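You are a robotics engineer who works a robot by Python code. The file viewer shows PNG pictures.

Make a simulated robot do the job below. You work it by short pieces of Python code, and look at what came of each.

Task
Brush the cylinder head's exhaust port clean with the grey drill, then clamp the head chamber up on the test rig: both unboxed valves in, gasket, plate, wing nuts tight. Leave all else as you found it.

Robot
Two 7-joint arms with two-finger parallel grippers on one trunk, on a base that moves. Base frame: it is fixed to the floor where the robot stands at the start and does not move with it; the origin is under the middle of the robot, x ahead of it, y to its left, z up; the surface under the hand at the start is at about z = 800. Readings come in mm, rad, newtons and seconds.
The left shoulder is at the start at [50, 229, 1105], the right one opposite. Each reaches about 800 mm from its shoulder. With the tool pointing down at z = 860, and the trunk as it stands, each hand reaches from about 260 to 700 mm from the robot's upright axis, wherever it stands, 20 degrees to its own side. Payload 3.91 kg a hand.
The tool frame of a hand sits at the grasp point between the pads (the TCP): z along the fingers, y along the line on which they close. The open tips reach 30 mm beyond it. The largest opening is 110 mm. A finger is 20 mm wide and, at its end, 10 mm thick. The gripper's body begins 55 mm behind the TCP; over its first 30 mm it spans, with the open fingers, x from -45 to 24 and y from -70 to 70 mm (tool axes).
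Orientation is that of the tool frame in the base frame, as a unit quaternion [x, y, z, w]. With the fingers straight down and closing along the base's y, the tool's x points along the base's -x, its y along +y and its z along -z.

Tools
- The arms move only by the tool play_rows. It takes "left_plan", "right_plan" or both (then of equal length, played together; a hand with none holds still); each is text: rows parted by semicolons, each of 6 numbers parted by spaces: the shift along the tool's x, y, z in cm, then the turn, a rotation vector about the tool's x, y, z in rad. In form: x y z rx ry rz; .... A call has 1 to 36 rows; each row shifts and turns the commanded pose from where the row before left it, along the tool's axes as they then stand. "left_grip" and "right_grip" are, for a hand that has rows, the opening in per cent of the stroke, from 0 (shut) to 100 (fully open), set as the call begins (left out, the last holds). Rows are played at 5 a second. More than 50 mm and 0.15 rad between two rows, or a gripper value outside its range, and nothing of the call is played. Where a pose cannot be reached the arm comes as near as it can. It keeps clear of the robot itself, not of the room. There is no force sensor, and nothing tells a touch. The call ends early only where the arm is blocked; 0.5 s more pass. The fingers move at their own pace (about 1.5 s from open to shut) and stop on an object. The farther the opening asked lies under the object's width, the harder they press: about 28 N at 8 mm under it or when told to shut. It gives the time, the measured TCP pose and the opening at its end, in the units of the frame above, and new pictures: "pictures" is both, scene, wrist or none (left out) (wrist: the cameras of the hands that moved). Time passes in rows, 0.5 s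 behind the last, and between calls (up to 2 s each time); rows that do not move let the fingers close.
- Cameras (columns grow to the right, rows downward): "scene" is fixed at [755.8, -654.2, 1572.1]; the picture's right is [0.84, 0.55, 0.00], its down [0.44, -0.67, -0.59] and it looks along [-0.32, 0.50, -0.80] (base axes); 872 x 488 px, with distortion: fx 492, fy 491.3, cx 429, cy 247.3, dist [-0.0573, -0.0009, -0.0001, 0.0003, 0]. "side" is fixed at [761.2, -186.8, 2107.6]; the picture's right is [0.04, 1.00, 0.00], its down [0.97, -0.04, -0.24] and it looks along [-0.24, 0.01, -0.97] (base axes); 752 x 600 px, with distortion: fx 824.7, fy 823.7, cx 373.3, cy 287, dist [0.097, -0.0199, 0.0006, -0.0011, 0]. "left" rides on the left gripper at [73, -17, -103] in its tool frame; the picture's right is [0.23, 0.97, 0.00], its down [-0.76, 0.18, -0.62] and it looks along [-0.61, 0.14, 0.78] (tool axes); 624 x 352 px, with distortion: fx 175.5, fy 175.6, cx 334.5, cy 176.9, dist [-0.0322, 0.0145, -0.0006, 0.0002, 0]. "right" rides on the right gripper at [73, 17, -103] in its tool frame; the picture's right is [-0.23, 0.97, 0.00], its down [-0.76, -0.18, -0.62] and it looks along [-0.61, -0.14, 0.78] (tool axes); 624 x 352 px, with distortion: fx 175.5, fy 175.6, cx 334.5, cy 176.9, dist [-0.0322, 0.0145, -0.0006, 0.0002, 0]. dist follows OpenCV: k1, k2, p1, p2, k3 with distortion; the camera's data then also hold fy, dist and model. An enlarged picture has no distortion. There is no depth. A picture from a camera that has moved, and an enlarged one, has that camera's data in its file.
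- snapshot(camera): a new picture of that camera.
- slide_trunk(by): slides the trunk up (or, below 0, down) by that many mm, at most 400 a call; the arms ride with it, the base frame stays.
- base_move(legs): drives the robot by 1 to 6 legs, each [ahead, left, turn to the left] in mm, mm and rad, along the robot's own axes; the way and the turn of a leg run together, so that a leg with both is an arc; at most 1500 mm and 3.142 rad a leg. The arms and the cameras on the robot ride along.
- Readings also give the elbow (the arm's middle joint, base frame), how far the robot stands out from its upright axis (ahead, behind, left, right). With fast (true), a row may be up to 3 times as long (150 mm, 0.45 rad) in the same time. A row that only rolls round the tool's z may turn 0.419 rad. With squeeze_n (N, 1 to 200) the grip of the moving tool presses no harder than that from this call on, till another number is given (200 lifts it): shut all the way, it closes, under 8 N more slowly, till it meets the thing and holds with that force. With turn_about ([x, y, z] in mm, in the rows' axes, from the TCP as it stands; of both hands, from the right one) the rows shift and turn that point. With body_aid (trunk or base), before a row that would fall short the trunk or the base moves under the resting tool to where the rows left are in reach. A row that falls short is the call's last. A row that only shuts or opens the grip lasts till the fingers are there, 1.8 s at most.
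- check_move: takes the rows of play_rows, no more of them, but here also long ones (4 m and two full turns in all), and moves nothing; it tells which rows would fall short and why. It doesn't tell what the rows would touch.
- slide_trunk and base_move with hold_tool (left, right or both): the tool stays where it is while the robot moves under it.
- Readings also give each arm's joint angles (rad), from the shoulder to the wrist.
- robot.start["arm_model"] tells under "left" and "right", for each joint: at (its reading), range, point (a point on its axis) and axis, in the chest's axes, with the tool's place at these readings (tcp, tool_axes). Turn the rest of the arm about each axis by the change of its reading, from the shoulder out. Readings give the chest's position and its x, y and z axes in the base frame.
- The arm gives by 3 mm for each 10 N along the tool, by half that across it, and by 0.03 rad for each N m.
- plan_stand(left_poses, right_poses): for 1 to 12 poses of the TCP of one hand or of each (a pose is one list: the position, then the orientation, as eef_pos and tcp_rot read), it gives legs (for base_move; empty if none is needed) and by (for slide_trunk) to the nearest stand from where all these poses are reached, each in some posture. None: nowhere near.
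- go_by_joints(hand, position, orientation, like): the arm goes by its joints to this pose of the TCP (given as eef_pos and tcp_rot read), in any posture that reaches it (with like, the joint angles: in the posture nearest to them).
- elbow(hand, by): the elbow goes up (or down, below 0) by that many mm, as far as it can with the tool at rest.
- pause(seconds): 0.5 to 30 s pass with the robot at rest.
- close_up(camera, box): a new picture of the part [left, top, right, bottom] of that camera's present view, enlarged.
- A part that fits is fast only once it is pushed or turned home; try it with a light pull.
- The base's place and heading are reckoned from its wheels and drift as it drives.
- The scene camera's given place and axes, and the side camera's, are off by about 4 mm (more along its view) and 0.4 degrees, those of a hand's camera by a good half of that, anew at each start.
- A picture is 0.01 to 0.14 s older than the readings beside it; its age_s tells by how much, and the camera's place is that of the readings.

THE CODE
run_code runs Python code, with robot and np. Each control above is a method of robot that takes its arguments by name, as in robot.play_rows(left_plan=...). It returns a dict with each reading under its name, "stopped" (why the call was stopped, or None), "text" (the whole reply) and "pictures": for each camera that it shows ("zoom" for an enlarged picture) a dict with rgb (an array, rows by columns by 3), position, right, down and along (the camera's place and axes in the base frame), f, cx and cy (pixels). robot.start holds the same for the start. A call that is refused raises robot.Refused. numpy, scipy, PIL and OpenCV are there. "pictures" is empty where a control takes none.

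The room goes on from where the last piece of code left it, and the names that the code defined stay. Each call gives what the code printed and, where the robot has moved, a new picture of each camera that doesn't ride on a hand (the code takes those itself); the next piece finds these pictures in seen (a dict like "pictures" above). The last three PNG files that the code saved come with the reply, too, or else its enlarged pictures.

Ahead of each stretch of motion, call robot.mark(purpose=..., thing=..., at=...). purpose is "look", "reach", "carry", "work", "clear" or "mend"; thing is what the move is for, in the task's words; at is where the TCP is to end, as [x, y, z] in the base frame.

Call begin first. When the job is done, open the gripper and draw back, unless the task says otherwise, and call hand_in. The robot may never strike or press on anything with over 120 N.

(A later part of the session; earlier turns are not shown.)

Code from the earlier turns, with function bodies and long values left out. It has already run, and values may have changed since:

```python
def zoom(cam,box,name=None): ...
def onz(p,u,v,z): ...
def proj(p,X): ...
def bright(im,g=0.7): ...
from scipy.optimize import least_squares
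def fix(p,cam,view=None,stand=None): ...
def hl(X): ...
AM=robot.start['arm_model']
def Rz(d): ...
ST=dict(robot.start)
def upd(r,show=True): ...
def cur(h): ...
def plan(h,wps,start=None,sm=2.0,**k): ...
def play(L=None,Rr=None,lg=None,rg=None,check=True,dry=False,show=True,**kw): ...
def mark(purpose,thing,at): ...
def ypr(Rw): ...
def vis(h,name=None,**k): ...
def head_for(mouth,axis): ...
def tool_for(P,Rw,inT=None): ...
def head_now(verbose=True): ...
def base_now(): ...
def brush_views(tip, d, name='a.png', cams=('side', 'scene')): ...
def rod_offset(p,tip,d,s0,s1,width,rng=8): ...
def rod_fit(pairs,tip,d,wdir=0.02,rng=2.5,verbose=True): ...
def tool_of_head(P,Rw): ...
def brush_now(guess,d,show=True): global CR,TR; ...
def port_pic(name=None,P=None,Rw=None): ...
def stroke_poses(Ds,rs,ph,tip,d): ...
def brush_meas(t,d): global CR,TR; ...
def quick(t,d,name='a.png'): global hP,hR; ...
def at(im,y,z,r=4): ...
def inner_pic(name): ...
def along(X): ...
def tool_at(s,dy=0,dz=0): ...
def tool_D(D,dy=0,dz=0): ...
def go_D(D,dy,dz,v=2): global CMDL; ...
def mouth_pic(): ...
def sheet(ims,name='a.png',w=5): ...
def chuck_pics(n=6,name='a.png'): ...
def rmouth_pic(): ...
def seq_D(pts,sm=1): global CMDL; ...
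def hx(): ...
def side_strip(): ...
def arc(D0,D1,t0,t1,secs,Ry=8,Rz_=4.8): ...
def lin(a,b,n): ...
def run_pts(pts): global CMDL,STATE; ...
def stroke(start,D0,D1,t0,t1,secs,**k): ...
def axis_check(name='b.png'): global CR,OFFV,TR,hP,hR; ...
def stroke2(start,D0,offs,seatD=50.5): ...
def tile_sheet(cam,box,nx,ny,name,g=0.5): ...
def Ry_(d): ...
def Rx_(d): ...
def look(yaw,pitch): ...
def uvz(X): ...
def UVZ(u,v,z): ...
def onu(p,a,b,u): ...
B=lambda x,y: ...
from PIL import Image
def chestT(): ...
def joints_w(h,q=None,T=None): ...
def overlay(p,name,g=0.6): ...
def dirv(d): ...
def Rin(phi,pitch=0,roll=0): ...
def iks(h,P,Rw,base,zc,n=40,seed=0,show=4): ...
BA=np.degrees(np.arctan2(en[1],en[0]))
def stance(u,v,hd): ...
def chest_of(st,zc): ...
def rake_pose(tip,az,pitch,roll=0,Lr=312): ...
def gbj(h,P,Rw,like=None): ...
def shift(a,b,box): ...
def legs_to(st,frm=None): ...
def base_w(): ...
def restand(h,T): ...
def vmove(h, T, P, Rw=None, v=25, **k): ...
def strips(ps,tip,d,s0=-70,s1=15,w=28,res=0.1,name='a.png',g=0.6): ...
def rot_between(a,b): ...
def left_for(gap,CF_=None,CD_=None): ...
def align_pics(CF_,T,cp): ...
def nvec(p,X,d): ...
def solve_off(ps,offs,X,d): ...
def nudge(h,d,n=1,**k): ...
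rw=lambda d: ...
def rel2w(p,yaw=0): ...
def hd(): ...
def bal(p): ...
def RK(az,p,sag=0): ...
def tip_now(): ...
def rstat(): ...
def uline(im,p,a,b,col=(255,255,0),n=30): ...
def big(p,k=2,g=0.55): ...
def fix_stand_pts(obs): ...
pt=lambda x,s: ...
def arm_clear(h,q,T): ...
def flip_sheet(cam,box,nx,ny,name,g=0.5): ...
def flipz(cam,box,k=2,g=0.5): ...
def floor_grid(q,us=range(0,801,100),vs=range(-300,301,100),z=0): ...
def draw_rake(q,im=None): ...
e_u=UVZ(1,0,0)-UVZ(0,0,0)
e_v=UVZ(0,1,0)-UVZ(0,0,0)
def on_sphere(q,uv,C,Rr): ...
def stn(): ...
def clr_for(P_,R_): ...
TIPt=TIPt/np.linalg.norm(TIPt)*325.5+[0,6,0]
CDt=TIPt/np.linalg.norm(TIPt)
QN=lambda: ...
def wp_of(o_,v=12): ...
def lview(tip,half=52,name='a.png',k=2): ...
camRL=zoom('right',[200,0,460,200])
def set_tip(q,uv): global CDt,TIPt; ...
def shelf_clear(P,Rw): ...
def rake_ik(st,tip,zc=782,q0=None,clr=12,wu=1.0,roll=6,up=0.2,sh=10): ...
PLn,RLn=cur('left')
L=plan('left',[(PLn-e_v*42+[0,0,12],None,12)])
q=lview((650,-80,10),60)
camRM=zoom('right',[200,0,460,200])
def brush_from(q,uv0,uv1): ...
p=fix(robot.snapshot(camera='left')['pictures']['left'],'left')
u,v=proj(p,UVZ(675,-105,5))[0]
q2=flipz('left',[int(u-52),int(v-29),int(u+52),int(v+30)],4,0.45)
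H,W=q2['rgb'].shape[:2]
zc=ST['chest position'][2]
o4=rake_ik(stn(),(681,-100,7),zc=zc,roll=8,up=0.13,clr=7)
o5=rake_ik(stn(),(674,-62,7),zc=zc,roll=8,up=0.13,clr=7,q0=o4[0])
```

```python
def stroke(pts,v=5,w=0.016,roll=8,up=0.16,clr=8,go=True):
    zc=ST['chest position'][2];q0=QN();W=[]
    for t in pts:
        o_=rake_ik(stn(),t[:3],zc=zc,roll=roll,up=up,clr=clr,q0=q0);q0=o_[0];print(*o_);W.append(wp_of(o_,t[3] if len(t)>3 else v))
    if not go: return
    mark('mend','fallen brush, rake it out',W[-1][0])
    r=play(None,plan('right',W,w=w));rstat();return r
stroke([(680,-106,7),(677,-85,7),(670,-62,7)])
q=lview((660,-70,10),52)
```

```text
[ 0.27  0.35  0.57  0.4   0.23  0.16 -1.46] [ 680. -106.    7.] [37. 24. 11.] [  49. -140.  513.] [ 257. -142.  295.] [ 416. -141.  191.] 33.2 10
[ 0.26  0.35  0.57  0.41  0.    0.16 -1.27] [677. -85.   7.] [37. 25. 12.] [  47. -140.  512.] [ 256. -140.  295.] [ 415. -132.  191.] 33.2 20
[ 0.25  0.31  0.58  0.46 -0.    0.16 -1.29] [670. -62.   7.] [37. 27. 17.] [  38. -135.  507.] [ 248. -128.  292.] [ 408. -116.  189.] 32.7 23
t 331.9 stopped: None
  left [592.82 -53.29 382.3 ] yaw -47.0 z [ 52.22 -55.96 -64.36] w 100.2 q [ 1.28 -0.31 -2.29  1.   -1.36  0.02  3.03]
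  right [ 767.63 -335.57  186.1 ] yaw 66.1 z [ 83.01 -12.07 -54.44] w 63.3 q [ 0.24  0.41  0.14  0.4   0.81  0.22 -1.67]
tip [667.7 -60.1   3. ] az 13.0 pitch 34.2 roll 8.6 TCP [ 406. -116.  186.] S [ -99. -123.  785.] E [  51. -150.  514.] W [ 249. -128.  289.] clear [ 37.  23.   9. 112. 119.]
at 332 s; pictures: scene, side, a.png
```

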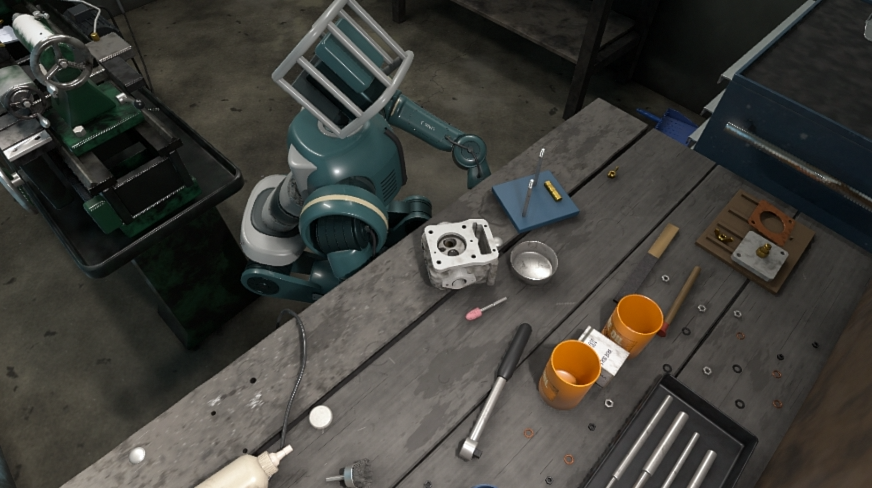

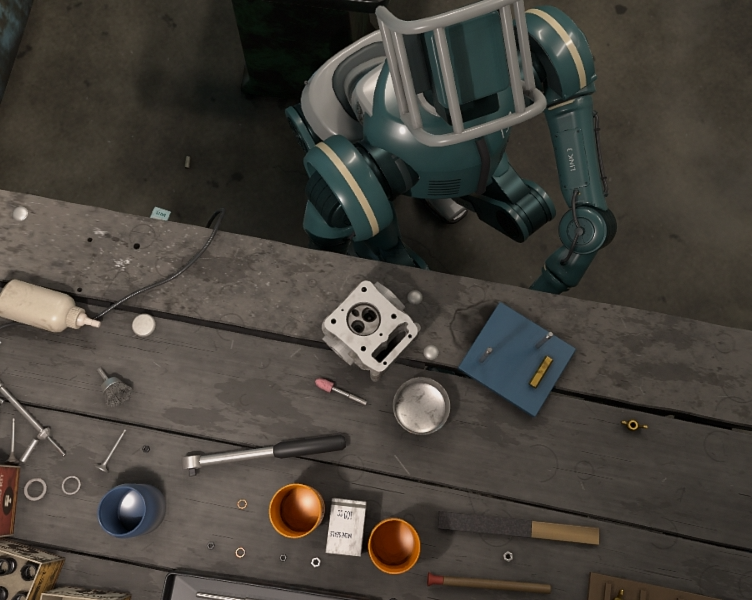

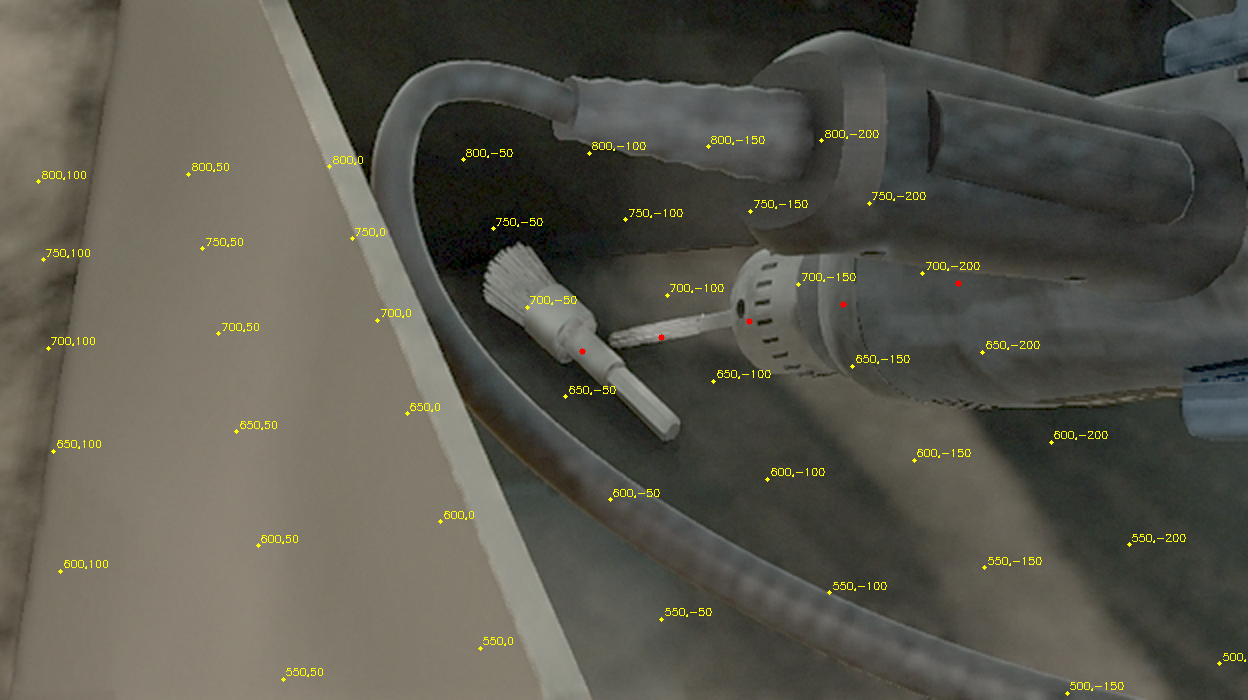

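```python
set_tip(q,(614,342));Ba,Bb=brush_from(q,(668,428),(503,267))
HEND=np.array([-178,0,-25.])
def rake_ik(st,tip,zc=782,q0=None,clr=12,wu=1.0,roll=6,up=0.2,sh=10,vmax=52):
    T=chest_of(st,zc);rg=np.array(AM['right']['range']);q0=np.array(QN() if q0 is None else q0)
    sx=np.cross([0,1,0],CDt);sx/=np.linalg.norm(sx);he=np.array([5,0,0])-20*CDt-172*sx
    def f(q):
        pts,ax,P,Rw=joints_w('right',q,T);c=arm_clear('right',q,T);S,E,W=pts[1],pts[3],pts[5];n=np.cross(W-S,[0,0,1.]);n/=np.linalg.norm(n);H=uvz(P+Rw@he)
        return np.r_[(uvz(P+Rw@TIPt)-tip)*[wu,1,1],(Rw[2,0]+np.sin(np.radians(roll))*np.hypot(Rw[0,2],Rw[1,2]))*200,3*np.minimum(c-clr,0),(q[5]*np.cos(q[4])-up)*100,q[5]*np.sin(q[4])*3,((E-S)@n-15)*0.1,min(shelf_clear(P,Rw)-sh,0),0.2*max(min(H[1]-vmax,H[0]-120,300-H[2]),0)]
    s=least_squares(f,q0,bounds=(rg[:,0]+.03,rg[:,1]-.03))
    pts,ax,P,Rw=joints_w('right',s.x,T)
    return s.x,uvz(P+Rw@TIPt).round(1),arm_clear('right',s.x,T)[:3].round(),uvz(pts[3]).round(),uvz(pts[5]).round(),uvz(P).round(),round(np.degrees(np.arcsin(-Rw[2,2])),1),round(shelf_clear(P,Rw)),uvz(P+Rw@he).round()
stroke([(674,-78,10),(686,-73,10),(682,-52,10),(672,-28,10)],up=0.14,clr=7,go=False)
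```

```text
tip [670.24 -71.46   3.58] in tool [-21.26  11.2  323.11]
brush end [623.7 -75.2   3.6] tip [708.1 -42.2  10. ] len 90.8 ang 21.4
[ 0.23  0.33  0.53  0.48  0.    0.14 -1.23] [674. -78.  10.] [37. 27. 17.] [  37. -143.  507.] [ 251. -137.  296.] [ 410. -123.  193.] 32.9 27 [381.  38. 231.]
[ 0.3   0.36  0.44  0.39  0.43  0.15 -1.6 ] [685.9 -73.   10.1] [37. 22.  7.] [  55. -133.  516.] [ 264. -119.  300.] [ 423. -110.  195.] 33.5 31 [399.  52. 234.]
[ 0.28  0.38  0.42  0.41  0.    0.14 -1.18] [682. -52.  10.] [37. 22.  7.] [  55. -139.  516.] [ 267. -128.  303.] [ 423. -108.  197.] 33.8 33 [388.  52. 235.]
[ 0.26  0.37  0.47  0.44 -0.58  0.17 -0.68] [672. -28.  10.] [37. 24. 10.] [  49. -144.  513.] [ 264. -137.  303.] [ 419. -104.  197.] 33.9 33 [371.  52. 236.]
at 332 s; pictures: none, as the robot has not moved
```

```python
stroke([(674,-78,10),(683,-73,10),(681,-52,10),(671,-28,10)],up=0.14,clr=7)
q=lview((660,-50,10),52)
```

```text
[ 0.23  0.33  0.53  0.48  0.    0.14 -1.23] [674. -78.  10.] [37. 27. 17.] [  37. -143.  507.] [ 251. -137.  296.] [ 410. -123.  193.] 32.9 27 [381.  38. 231.]
[ 0.27  0.38  0.44  0.41  0.    0.14 -1.17] [683. -73.  10.] [37. 22.  8.] [  54. -144.  516.] [ 266. -138.  302.] [ 423. -122.  197.] 33.8 30 [391.  38. 235.]
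[ 0.28  0.37  0.42  0.41 -0.    0.14 -1.18] [681. -52.  10.] [37. 22.  8.] [  54. -140.  515.] [ 265. -128.  302.] [ 422. -108.  196.] 33.8 32 [386.  52. 235.]
[ 0.25  0.37  0.48  0.45 -0.59  0.17 -0.68] [671. -28.  10.] [37. 24. 11.] [  48. -144.  512.] [ 263. -137.  302.] [ 417. -104.  197.] 33.8 33 [369.  52. 235.]
t 335.5 stopped: None
  left [592.82 -53.29 382.3 ] yaw -47.0 z [ 52.22 -55.96 -64.36] w 100.2 q [ 1.28 -0.31 -2.29  1.   -1.36  0.02  3.03]
  right [ 780.7  -326.72  194.7 ] yaw 75.1 z [ 82.72  -2.02 -56.15] w 63.0 q [ 0.25  0.49 -0.1   0.42  0.74  0.19 -1.44]
tip [669.9 -29.6   6.4] az 17.5 pitch 35.4 roll 7.7 TCP [ 417. -104.  195.] S [ -99. -123.  785.] E [  63. -163.  523.] W [ 264. -135.  301.] clear [ 37.  18.   0. 104. 111.]
at 336 s; pictures: scene, side, a.png
```

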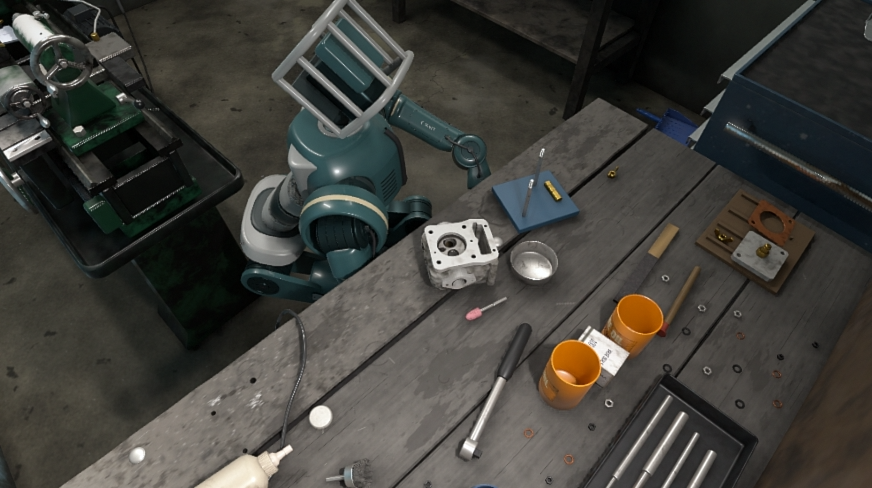

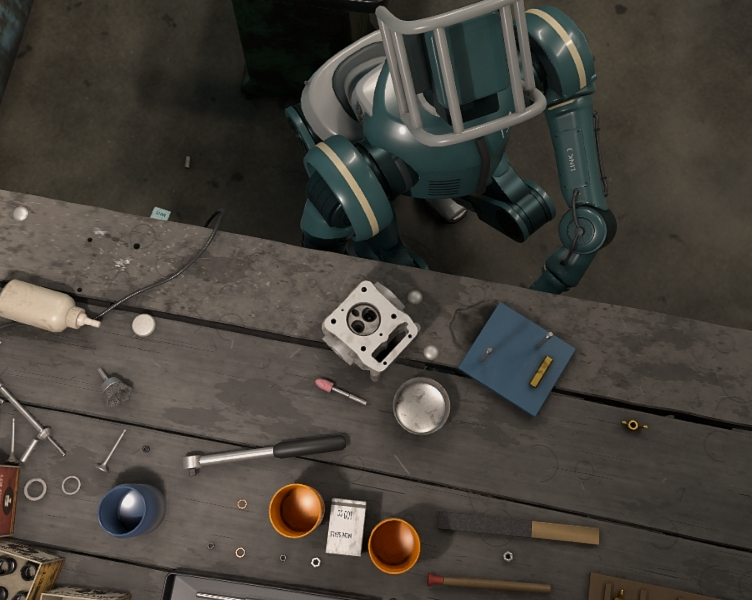

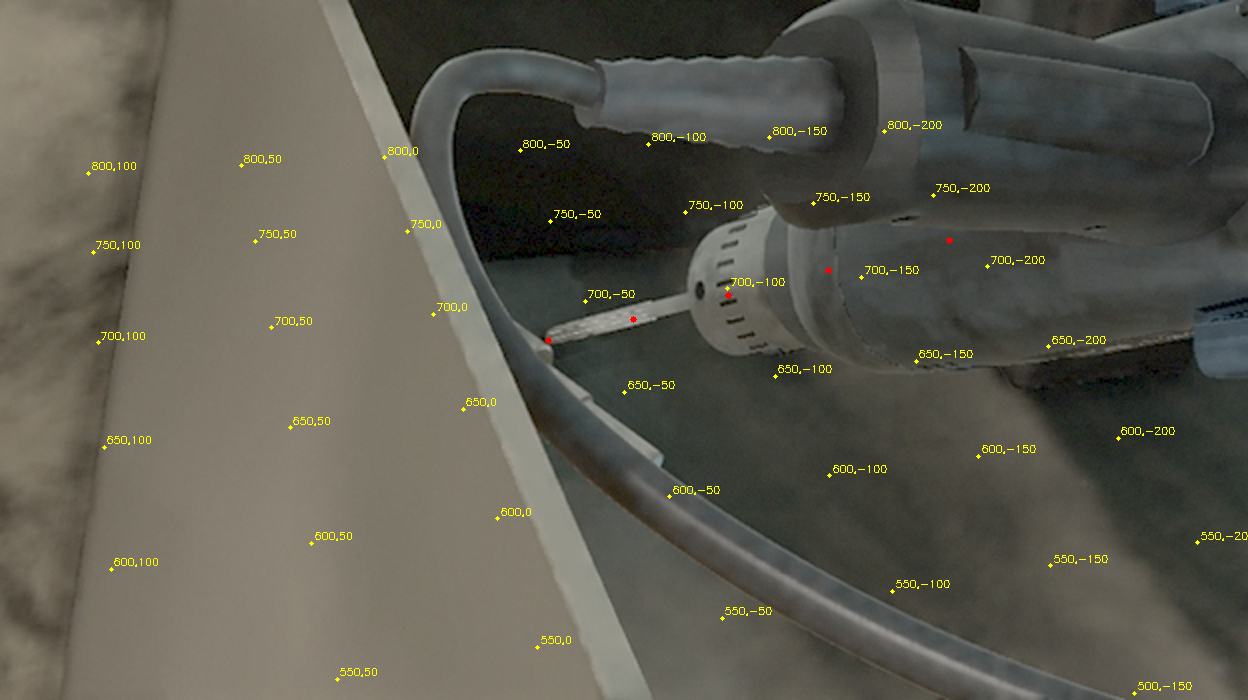

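```python
P,Rw=cur('right')
mark('mend','rake, lift for the next stroke',P-e_u*25+[0,0,36])
r=play(None,plan('right',[(P-e_v*6+[0,0,14],None,8),(P-e_u*25-e_v*4+[0,0,40],None,12)]),show=False);rstat()
r=upd(robot.elbow(hand='right',by=-50),False);rstat()
r=upd(robot.elbow(hand='left',by=-45),False)
print(shelf_clear(cur('right')[0]-e_v*55-[0,0,6],cur('right')[1]),ST['left_joint angles'])
```

```text
tip [642.5 -34.9  46.5] az 17.5 pitch 35.4 roll 7.6 TCP [ 390. -110.  235.] S [-101. -124.  786.] E [ -18. -186.  493.] W [ 237. -141.  341.] clear [ 39.  41.  43. 135. 142.]
tip [642.8 -34.3  46.5] az 17.5 pitch 35.4 roll 7.6 TCP [ 390. -109.  235.] S [-101. -124.  786.] E [ -18. -186.  493.] W [ 237. -141.  341.] clear [ 39.  41.  43. 134. 141.]
5.452318166701665 [1.274, -0.311, -2.283, 0.993, -1.365, 0.03, 3.021]
at 339 s; pictures: scene, side
```

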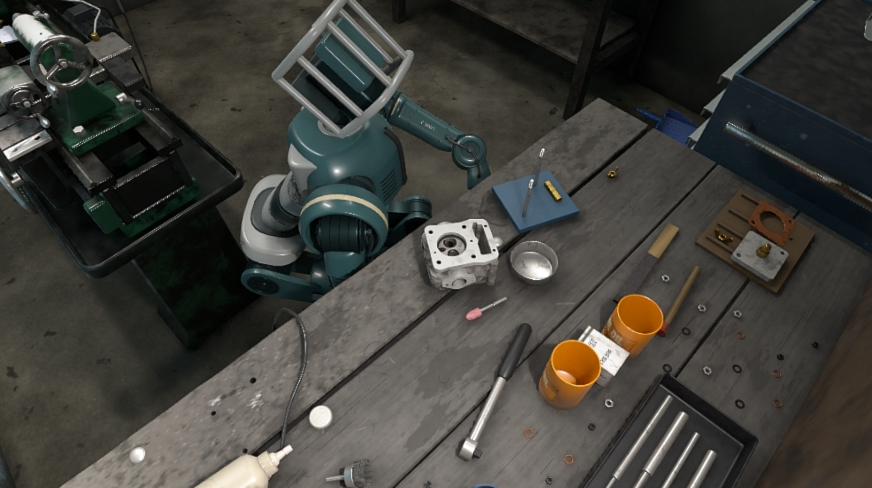

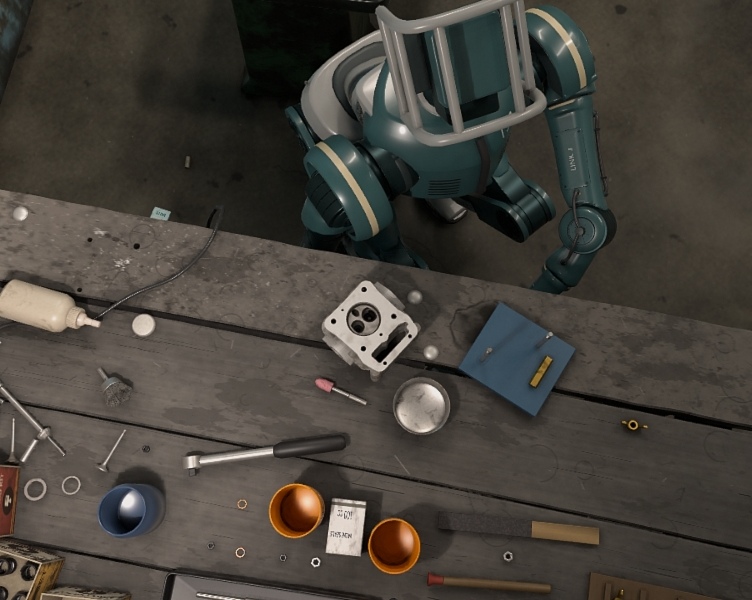

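```python
b_=uvz(np.r_[base_w()[:2],0]);print(b_)
ST1=stance(b_[0]+2,b_[1]-45,hd()-BA);lg_=legs_to(ST1,base_w())
mark('mend','rake, for the next stroke',cur('right')[0]-e_v*45)
r=upd(robot.base_move(legs=[lg_]));rstat();print(uvz(np.r_[base_w()[:2],0]),hd()-BA)
q=lview((650,-40,10),52)
camRM=zoom('right',[200,0,460,200]);sheet([bright(x['rgb'],.6) for x in(camRL,camRM)],'b.png',2)
```

```text
[-298.38    2.26    0.  ]
t 340.2 stopped: None
  left [585.08 -97.52 382.9 ] yaw -47.0 z [ 52.22 -55.96 -64.36] w 100.2 q [ 1.27 -0.31 -2.29  0.99 -1.36  0.03  3.02]
  right [ 746.25 -368.45  234.7 ] yaw 75.2 z [ 82.63  -1.82 -56.3 ] w 63.0 q [-0.01  0.31  0.42  0.96  0.33 -0.13 -1.45]
tip [645.2 -77.4  46. ] az 17.6 pitch 35.5 roll 7.7 TCP [ 393. -153.  235.] S [ -99. -169.  787.] E [ -16. -231.  494.] W [ 239. -186.  341.] clear [ 37.  40.  41. 134. 141.]
[-296.8   -43.27    0.  ] 45.17294458414088
at 340 s; pictures: scene, side, a.png, b.png
```

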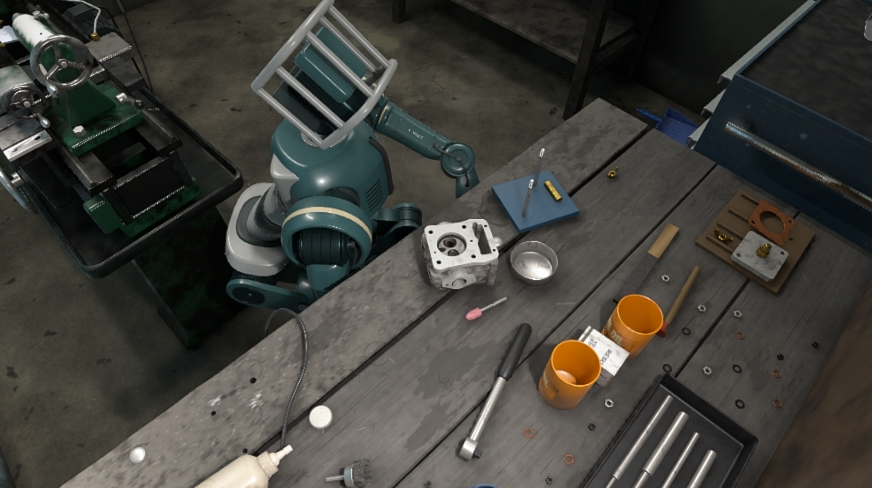

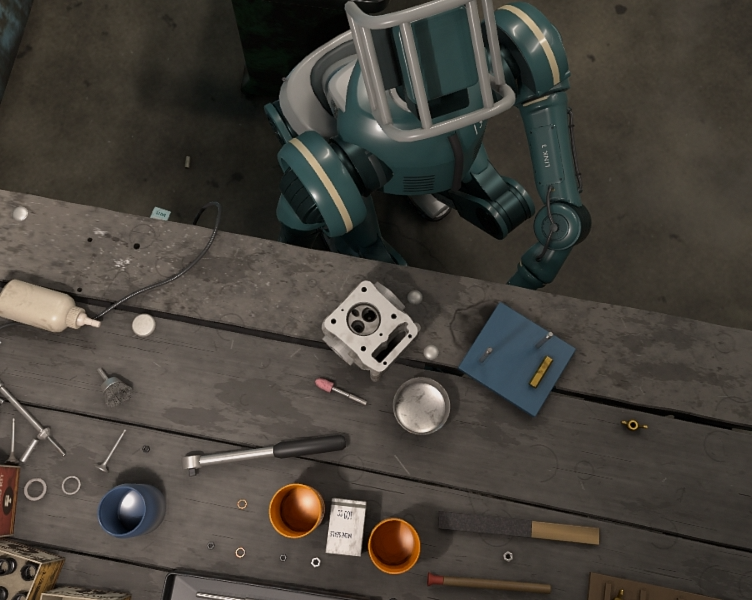

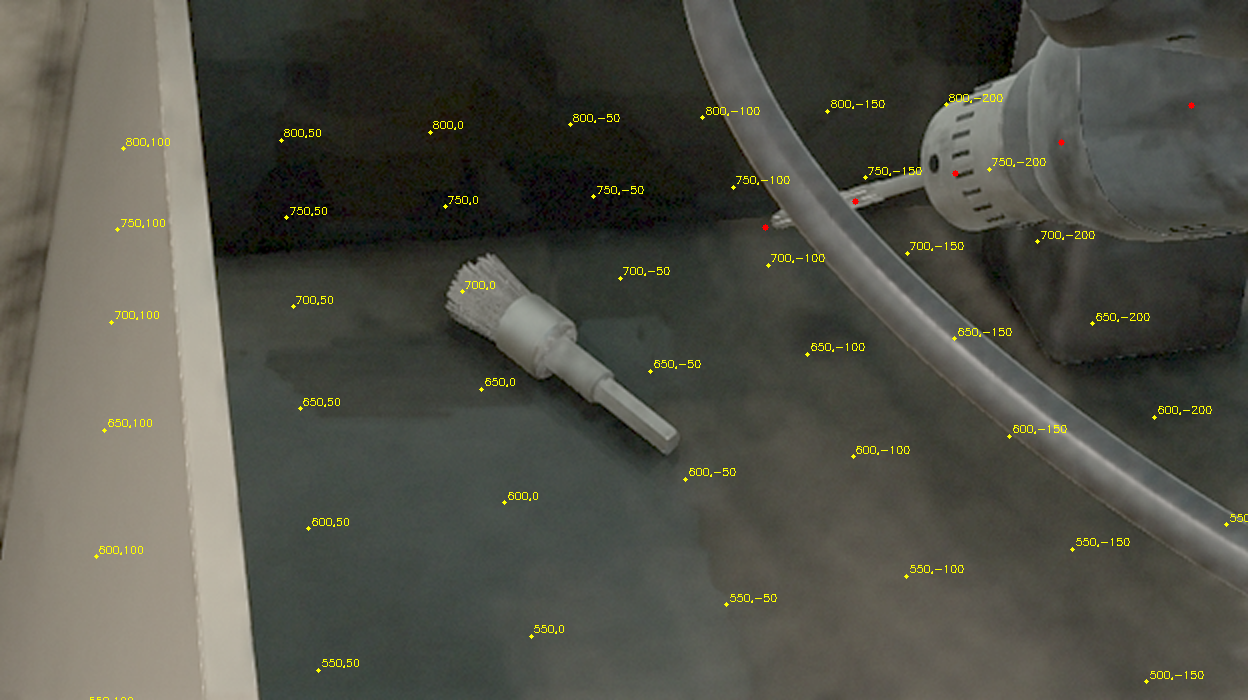

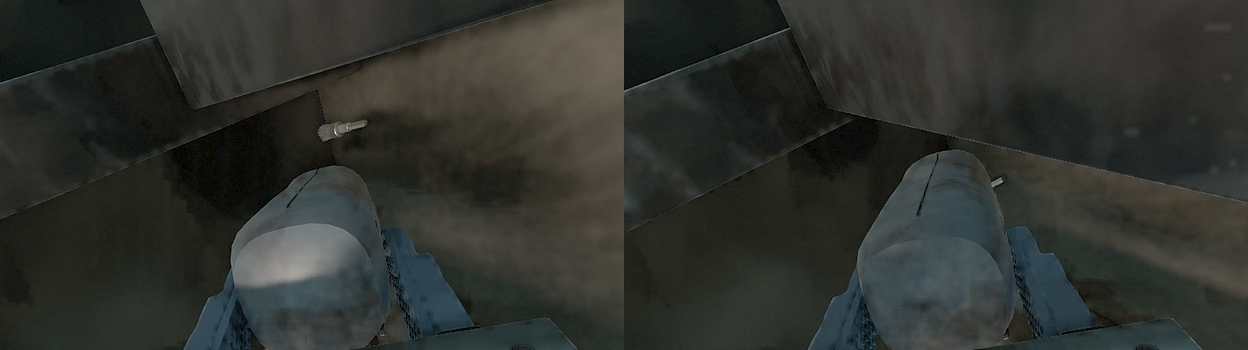

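```python
set_tip(q,(774,221));Ba,Bb=brush_from(q,(668,440),(467,285))
stroke([(625,-40,42,14),(610,-33,28,12),(610,-33,6,6)],up=0.2)
q=lview((650,-40,10),52)
```

```text
tip [646.78 -80.35  47.02] in tool [-18.27   9.37 323.35]
brush end [612.2 -47.1   3.6] tip [686.9   1.4  10. ] len 89.3 ang 32.9
[ 0.06  0.13  0.55  0.78  0.    0.2  -1.35] [625. -40.  42.] [37. 44. 52.] [ -38. -179.  483.] [ 182. -144.  281.] [ 348. -112.  195.] 27.0 19 [300.  45. 230.]
[ 0.05  0.12  0.54  0.77 -0.    0.2  -1.35] [610. -33.  28.] [37. 45. 54.] [ -43. -179.  482.] [ 173. -141.  276.] [ 337. -108.  186.] 28.1 12 [288.  49. 222.]
[ 0.09  0.22  0.57  0.64 -0.69  0.26 -0.7 ] [610. -33.   6.] [37. 39. 41.] [ -13. -193.  490.] [ 199. -181.  277.] [ 355. -133.  179.] 31.0 10 [291.  18. 215.]
t 346.4 stopped: None
  left [584.98 -97.82 382.9 ] yaw -47.0 z [ 52.22 -55.96 -64.36] w 100.2 q [ 1.26 -0.31 -2.27  0.99 -1.37  0.04  3.01]
  right [ 711.36 -341.57  175.8 ] yaw 78.9 z [ 85.77   6.47 -51.  ] w 63.0 q [ 0.07  0.52 -0.41  0.61 -1.9  -0.38  1.46]
tip [609.3 -34.2   5.1] az 22.3 pitch 31.6 roll 8.0 TCP [ 353. -134.  176.] S [ -99. -169.  787.] E [  32. -245.  516.] W [ 197. -183.  272.] clear [ 37.  25.  13. 109. 116.]
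at 347 s; pictures: scene, side, a.png
```

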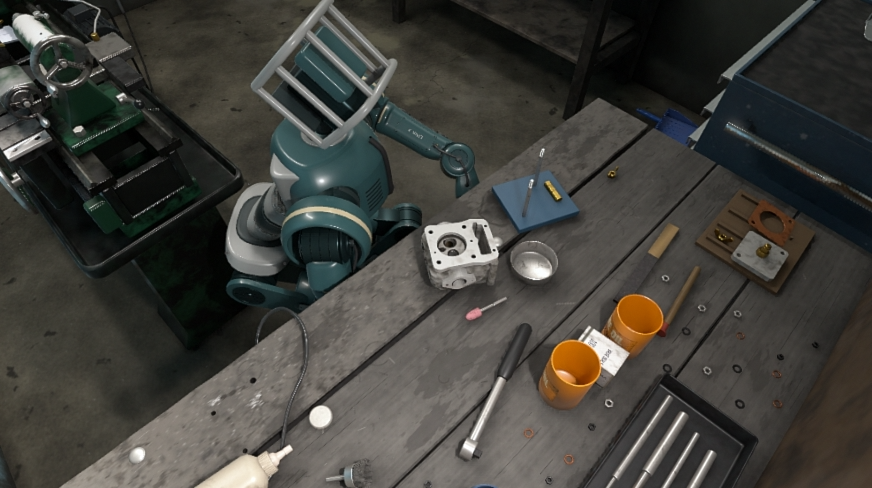

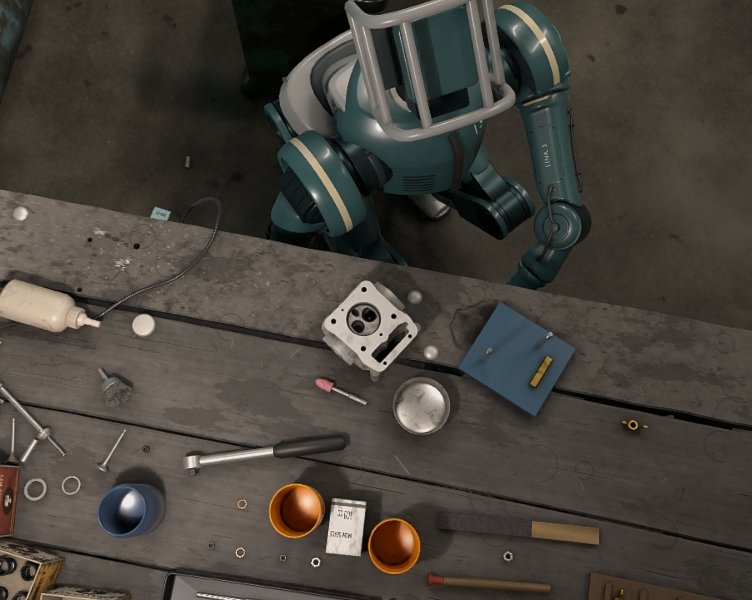

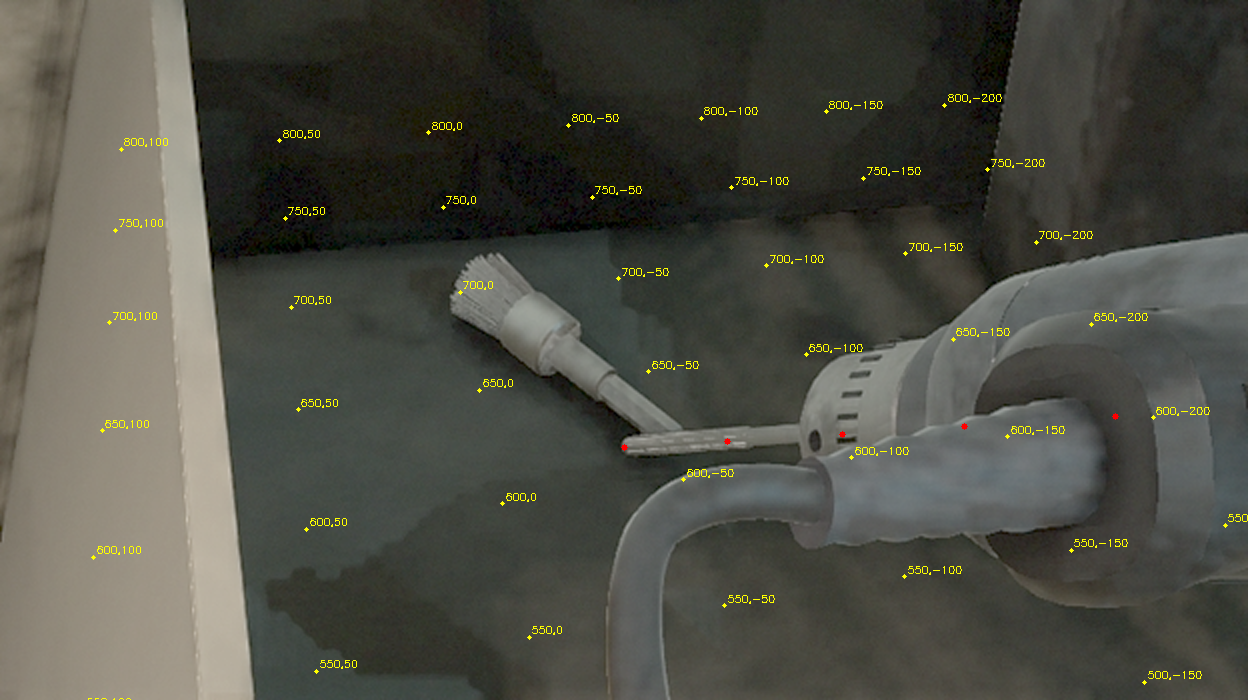

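```python
def tmove(pts,v=5,dyaw=0):
    P,Rw=cur('right');X0=P+Rw@TIPt;W=[]
    for i,t in enumerate(pts):
        Rn=Rz(dyaw*(i+1)/len(pts))@Rw;W.append((UVZ(*t[:3])-Rn@TIPt,Rn,t[3] if len(t)>3 else v))
    print('shelf',[round(shelf_clear(w[0],w[1])) for w in W],'end',clr_for(*W[-1][:2]))
    return W
W=tmove([(614,-41,6),(620,-51,6),(625,-58,6)],dyaw=-5.5)
mark('mend','fallen brush, rake it out',W[-1][0])
r=play(None,plan('right',W,w=0.018));rstat()
q=lview((650,-40,10),52)
```

```text
shelf [7, 7, 7] end (array([ 0.19,  0.6 , -0.88,  0.6 , -1.27, -0.54,  1.29]), 0.0, array([ 37.,  15.,  -5.,  97., 104.]))
t 348.4 stopped: None
  left [584.98 -97.82 383.  ] yaw -47.0 z [ 52.22 -55.96 -64.36] w 100.2 q [ 1.26 -0.31 -2.27  0.99 -1.37  0.04  3.01]
  right [ 718.26 -341.55  175.1 ] yaw 74.1 z [ 85.68  -1.65 -51.53] w 63.2 q [ 0.09  0.46 -0.29  0.59 -1.81 -0.36  1.29]
tip [623.3 -57.6   2.6] az 16.9 pitch 32.0 roll 7.7 TCP [ 359. -133.  175.] S [ -99. -169.  787.] E [  27. -231.  510.] W [ 200. -166.  273.] clear [ 37.  27.  17. 115. 122.]
at 349 s; pictures: scene, side, a.png
```

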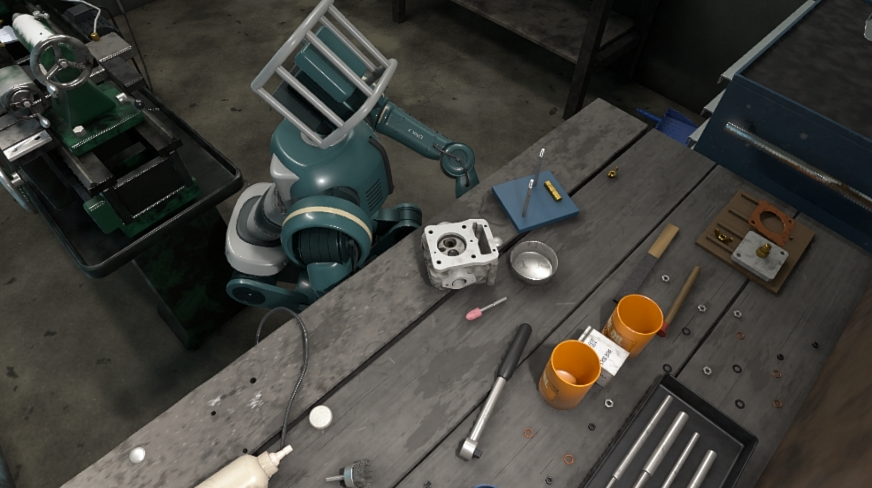

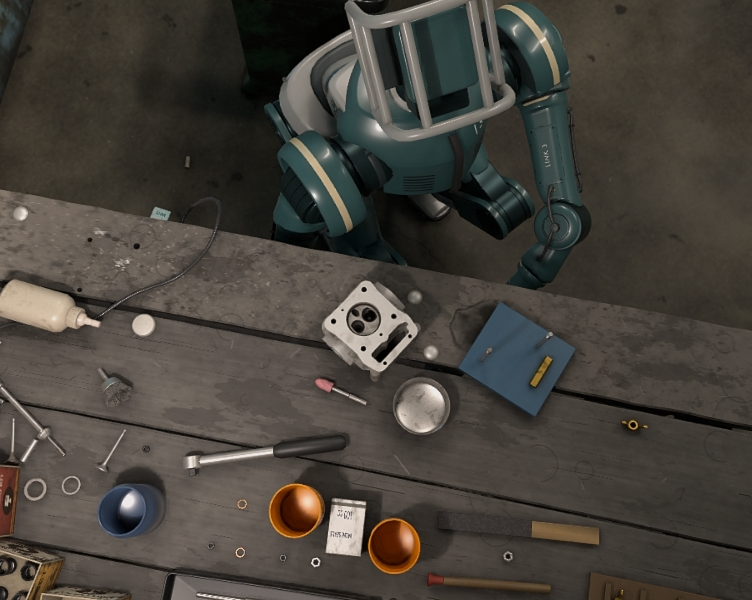

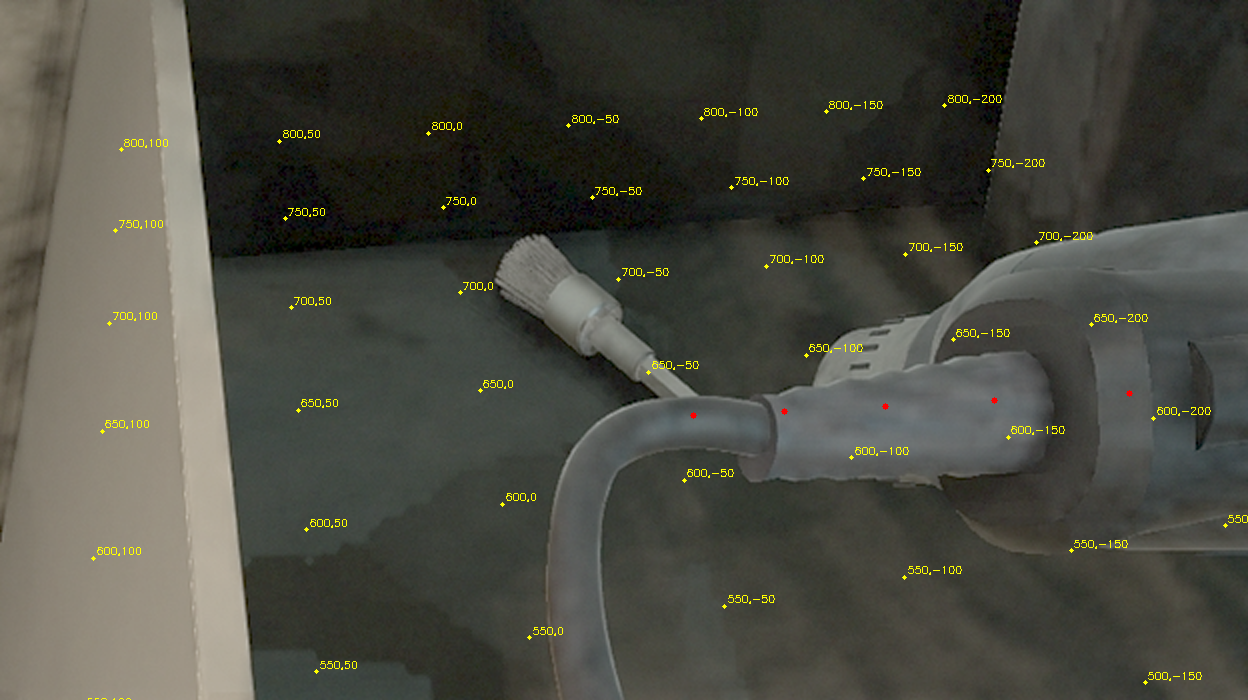

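```python
Bb=uvz(onz(q,519,270,9.8));Bc=uvz(onz(q,599,331,8.6));th=np.arctan2(*(Bb-Bc)[1::-1]);print(Bb,Bc,np.degrees(th),np.linalg.norm(Bb-Bc))
print('wall',uvz(onz(q,230,256,0)),uvz(onz(q,960,208,0)))
obs=np.array([[720,-117.6],[722.9,-91],[708.1,-42.2],[686.9,1.4],Bb[:2]])
APX=np.array([427,-153.]);print(np.linalg.norm(obs-APX,axis=1),np.degrees(np.arctan2(*(obs-APX).T[::-1])))
def arc(th,Rr,apx=None,z=6): 
    a=APX if apx is None else apx;return (a[0]+Rr*np.cos(np.radians(th)),a[1]+Rr*np.sin(np.radians(th)),z)
pts=[arc(t,220,z=7) for t in(24,19,14,10.6)]+[(644,-122,7),(645,-128,7)];print(np.array(pts))
W=tmove(pts,v=6,dyaw=-13)
```

```text
[693.46 -15.85   9.8 ] [659.55 -35.3    8.6 ] 29.836657962792852 39.10735734646875
wall [730.39  66.74   0.  ] [ 725.52 -179.81    0.  ]
[295.13 302.33 302.15 302.3  299.68] [ 6.89 11.83 21.51 30.71 27.24]
[[ 627.98  -63.52    7.  ]
 [ 635.01  -81.38    7.  ]
 [ 640.47  -99.78    7.  ]
 [ 643.25 -112.53    7.  ]
 [ 644.   -122.      7.  ]
 [ 645.   -128.      7.  ]]
shelf [11, 11, 7, 4, 4, 8] end (array([ 0.18,  0.5 , -0.58,  0.58, -1.12, -0.55,  0.99]), 0.0, array([ 37.,  20.,   5., 108., 115.]))
at 349 s; pictures: none, as the robot has not moved
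```

```python
rstat()
```

```text
tip [623.3 -57.6   2.6] az 16.9 pitch 32.0 roll 7.7 TCP [ 359. -133.  175.] S [ -99. -169.  787.] E [  27. -231.  510.] W [ 200. -166.  273.] clear [ 37.  27.  17. 115. 122.]
at 349 s; pictures: none, as the robot has not moved
```

```python
q=lview((640,-60,0),52)
q2=lview((480,-60,0),150,'b.png')
```

```text
at 349 s; pictures: a.png, b.png
```

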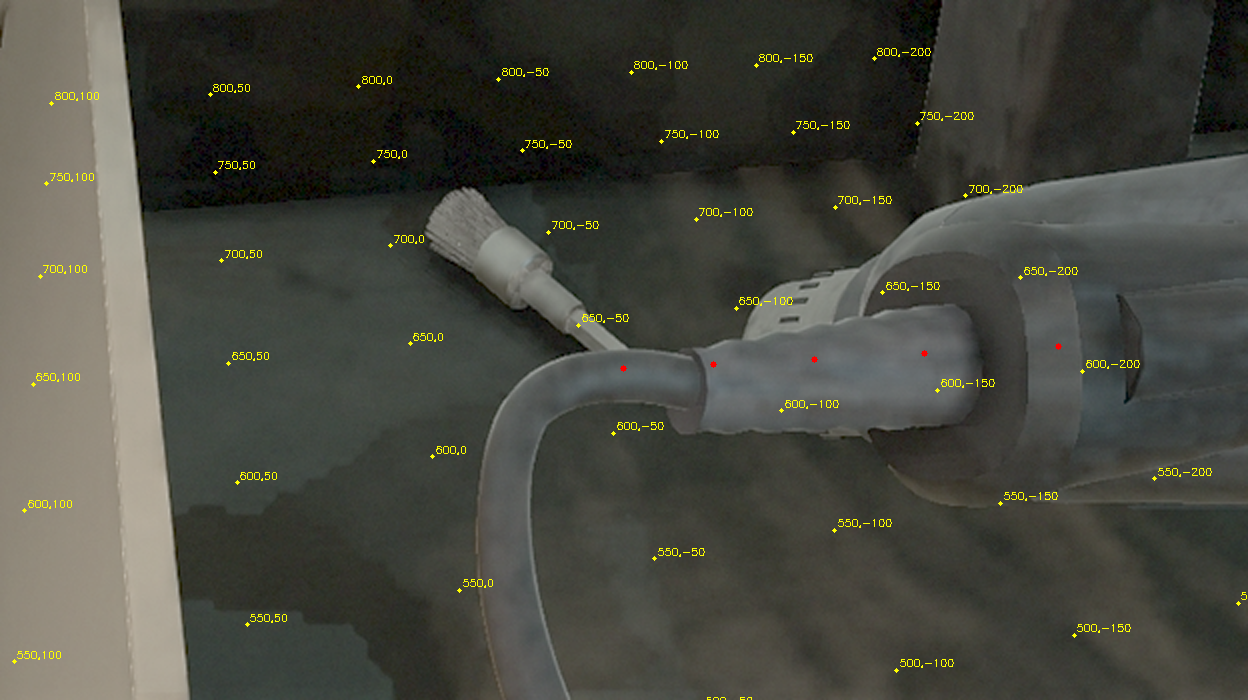

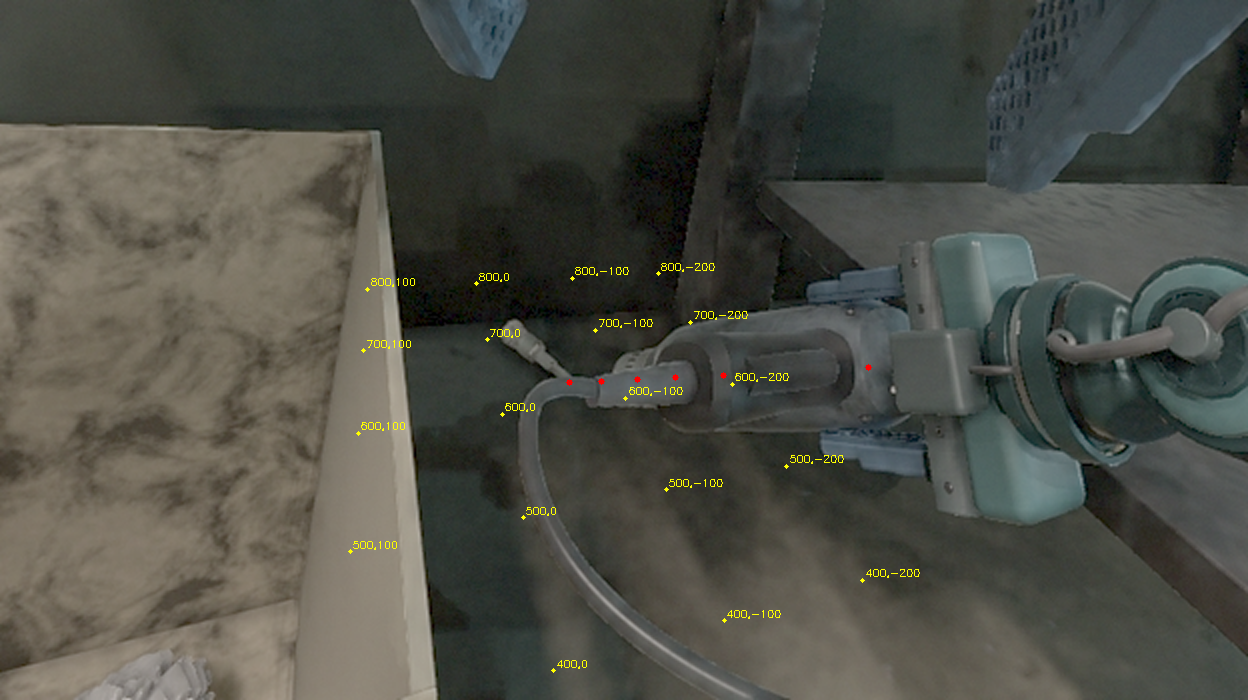

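```python
pts=[(628,-63.5,7),(635,-81,7),(640.5,-100,7),(643,-112.5,7),(644,-122,7),(645,-128,7)]
for dy in(-13,-10,-8,-6):
    W=tmove(pts,v=6,dyaw=dy);print(dy,uvz(W[-1][0]).round())
print(APX)
zr=robot.snapshot(camera='right')['pictures']['right']
pr=fix(zr,'right');Image.fromarray(draw_rake(big(pr,2,0.5),floor_grid(big(pr,2,0.5),range(300,801,100),range(-300,201,100)))).save('c.png')
```

```text
shelf [11, 11, 6, 4, 4, 8] end (array([ 0.18,  0.5 , -0.58,  0.58, -1.12, -0.55,  0.99]), 0.0, array([ 37.,  20.,   5., 108., 115.]))
-13 [ 371. -142.  179.]
shelf [11, 9, 0, 0, 0, 0] end (array([ 0.18,  0.56, -0.69,  0.58, -1.14, -0.54,  1.11]), 0.0, array([ 37.,  18.,   0., 102., 109.]))
-10 [ 372. -156.  179.]
shelf [11, 6, 0, 0, 0, 0] end (array([ 0.17,  0.59, -0.75,  0.57, -1.19, -0.52,  1.2 ]), 0.0, array([ 37.,  16.,  -3.,  98., 105.]))
-8 [ 373. -166.  179.]
shelf [11, 3, 0, 0, 0, 0] end (array([ 0.18,  0.62, -0.82,  0.55, -1.24, -0.51,  1.32]), 0.0, array([ 37.,  14.,  -6.,  95., 102.]))
-6 [ 375. -175.  179.]
[ 427. -153.]
at 349 s; pictures: c.png
```

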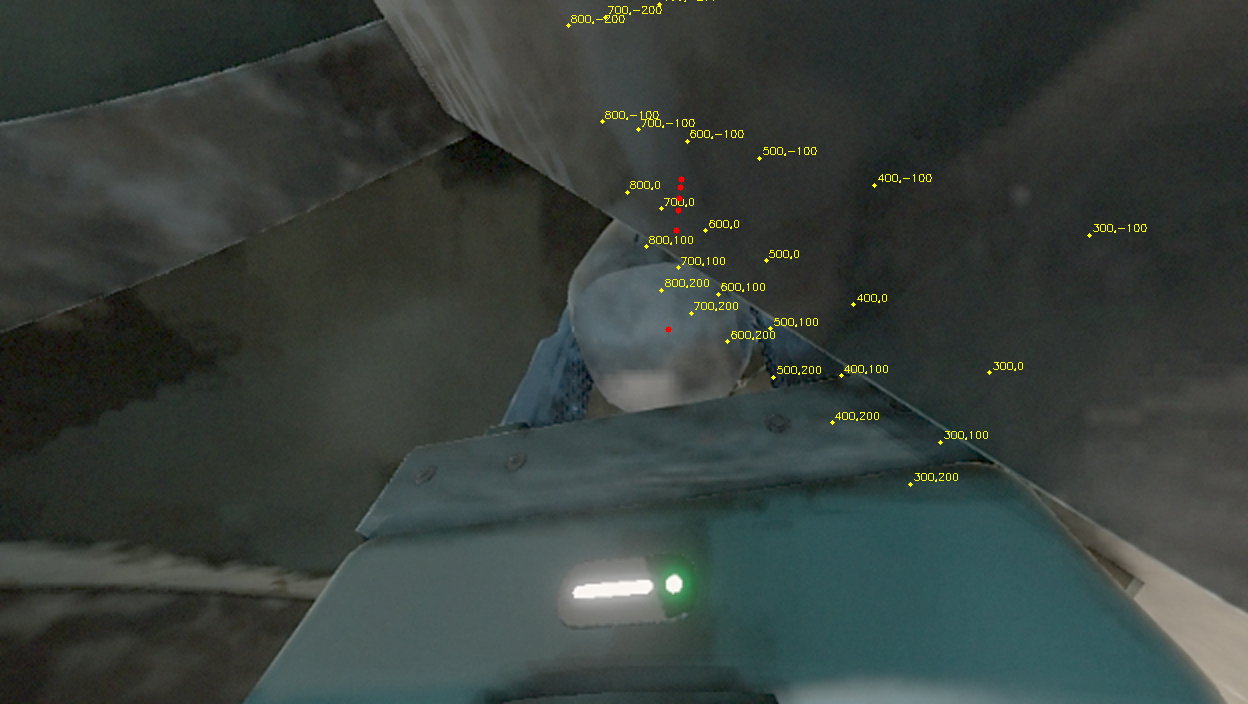

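```python
pts=[(628,-63.5,6),(635,-81,6),(640.5,-100,6),(643,-112.5,6)]
W=tmove(pts,v=6,dyaw=-12)
mark('mend','fallen brush, rake it out',W[-1][0])
r=play(None,plan('right',W,w=0.018));rstat()
q=lview((660,-90,0),52)
```

```text
shelf [10, 10, 10, 10] end (array([ 0.21,  0.51, -0.66,  0.57, -1.08, -0.57,  1.01]), 0.0, array([ 37.,  19.,   3., 107., 114.]))
t 352.5 stopped: None
  left [584.98 -97.82 382.9 ] yaw -47.0 z [ 52.22 -55.96 -64.36] w 100.2 q [ 1.26 -0.31 -2.27  0.99 -1.37  0.04  3.01]
  right [ 728.06 -343.31  180.1 ] yaw 61.7 z [ 83.41 -19.08 -51.76] w 63.2 q [ 0.14  0.35 -0.04  0.58 -1.58 -0.39  0.91]
tip [ 642.6 -112.5    7. ] az 5.1 pitch 32.1 roll 8.1 TCP [ 369. -132.  180.] S [ -99. -169.  787.] E [  19. -201.  501.] W [ 207. -132.  277.] clear [ 37.  31.  23. 124. 131.]
at 353 s; pictures: scene, side, a.png
```

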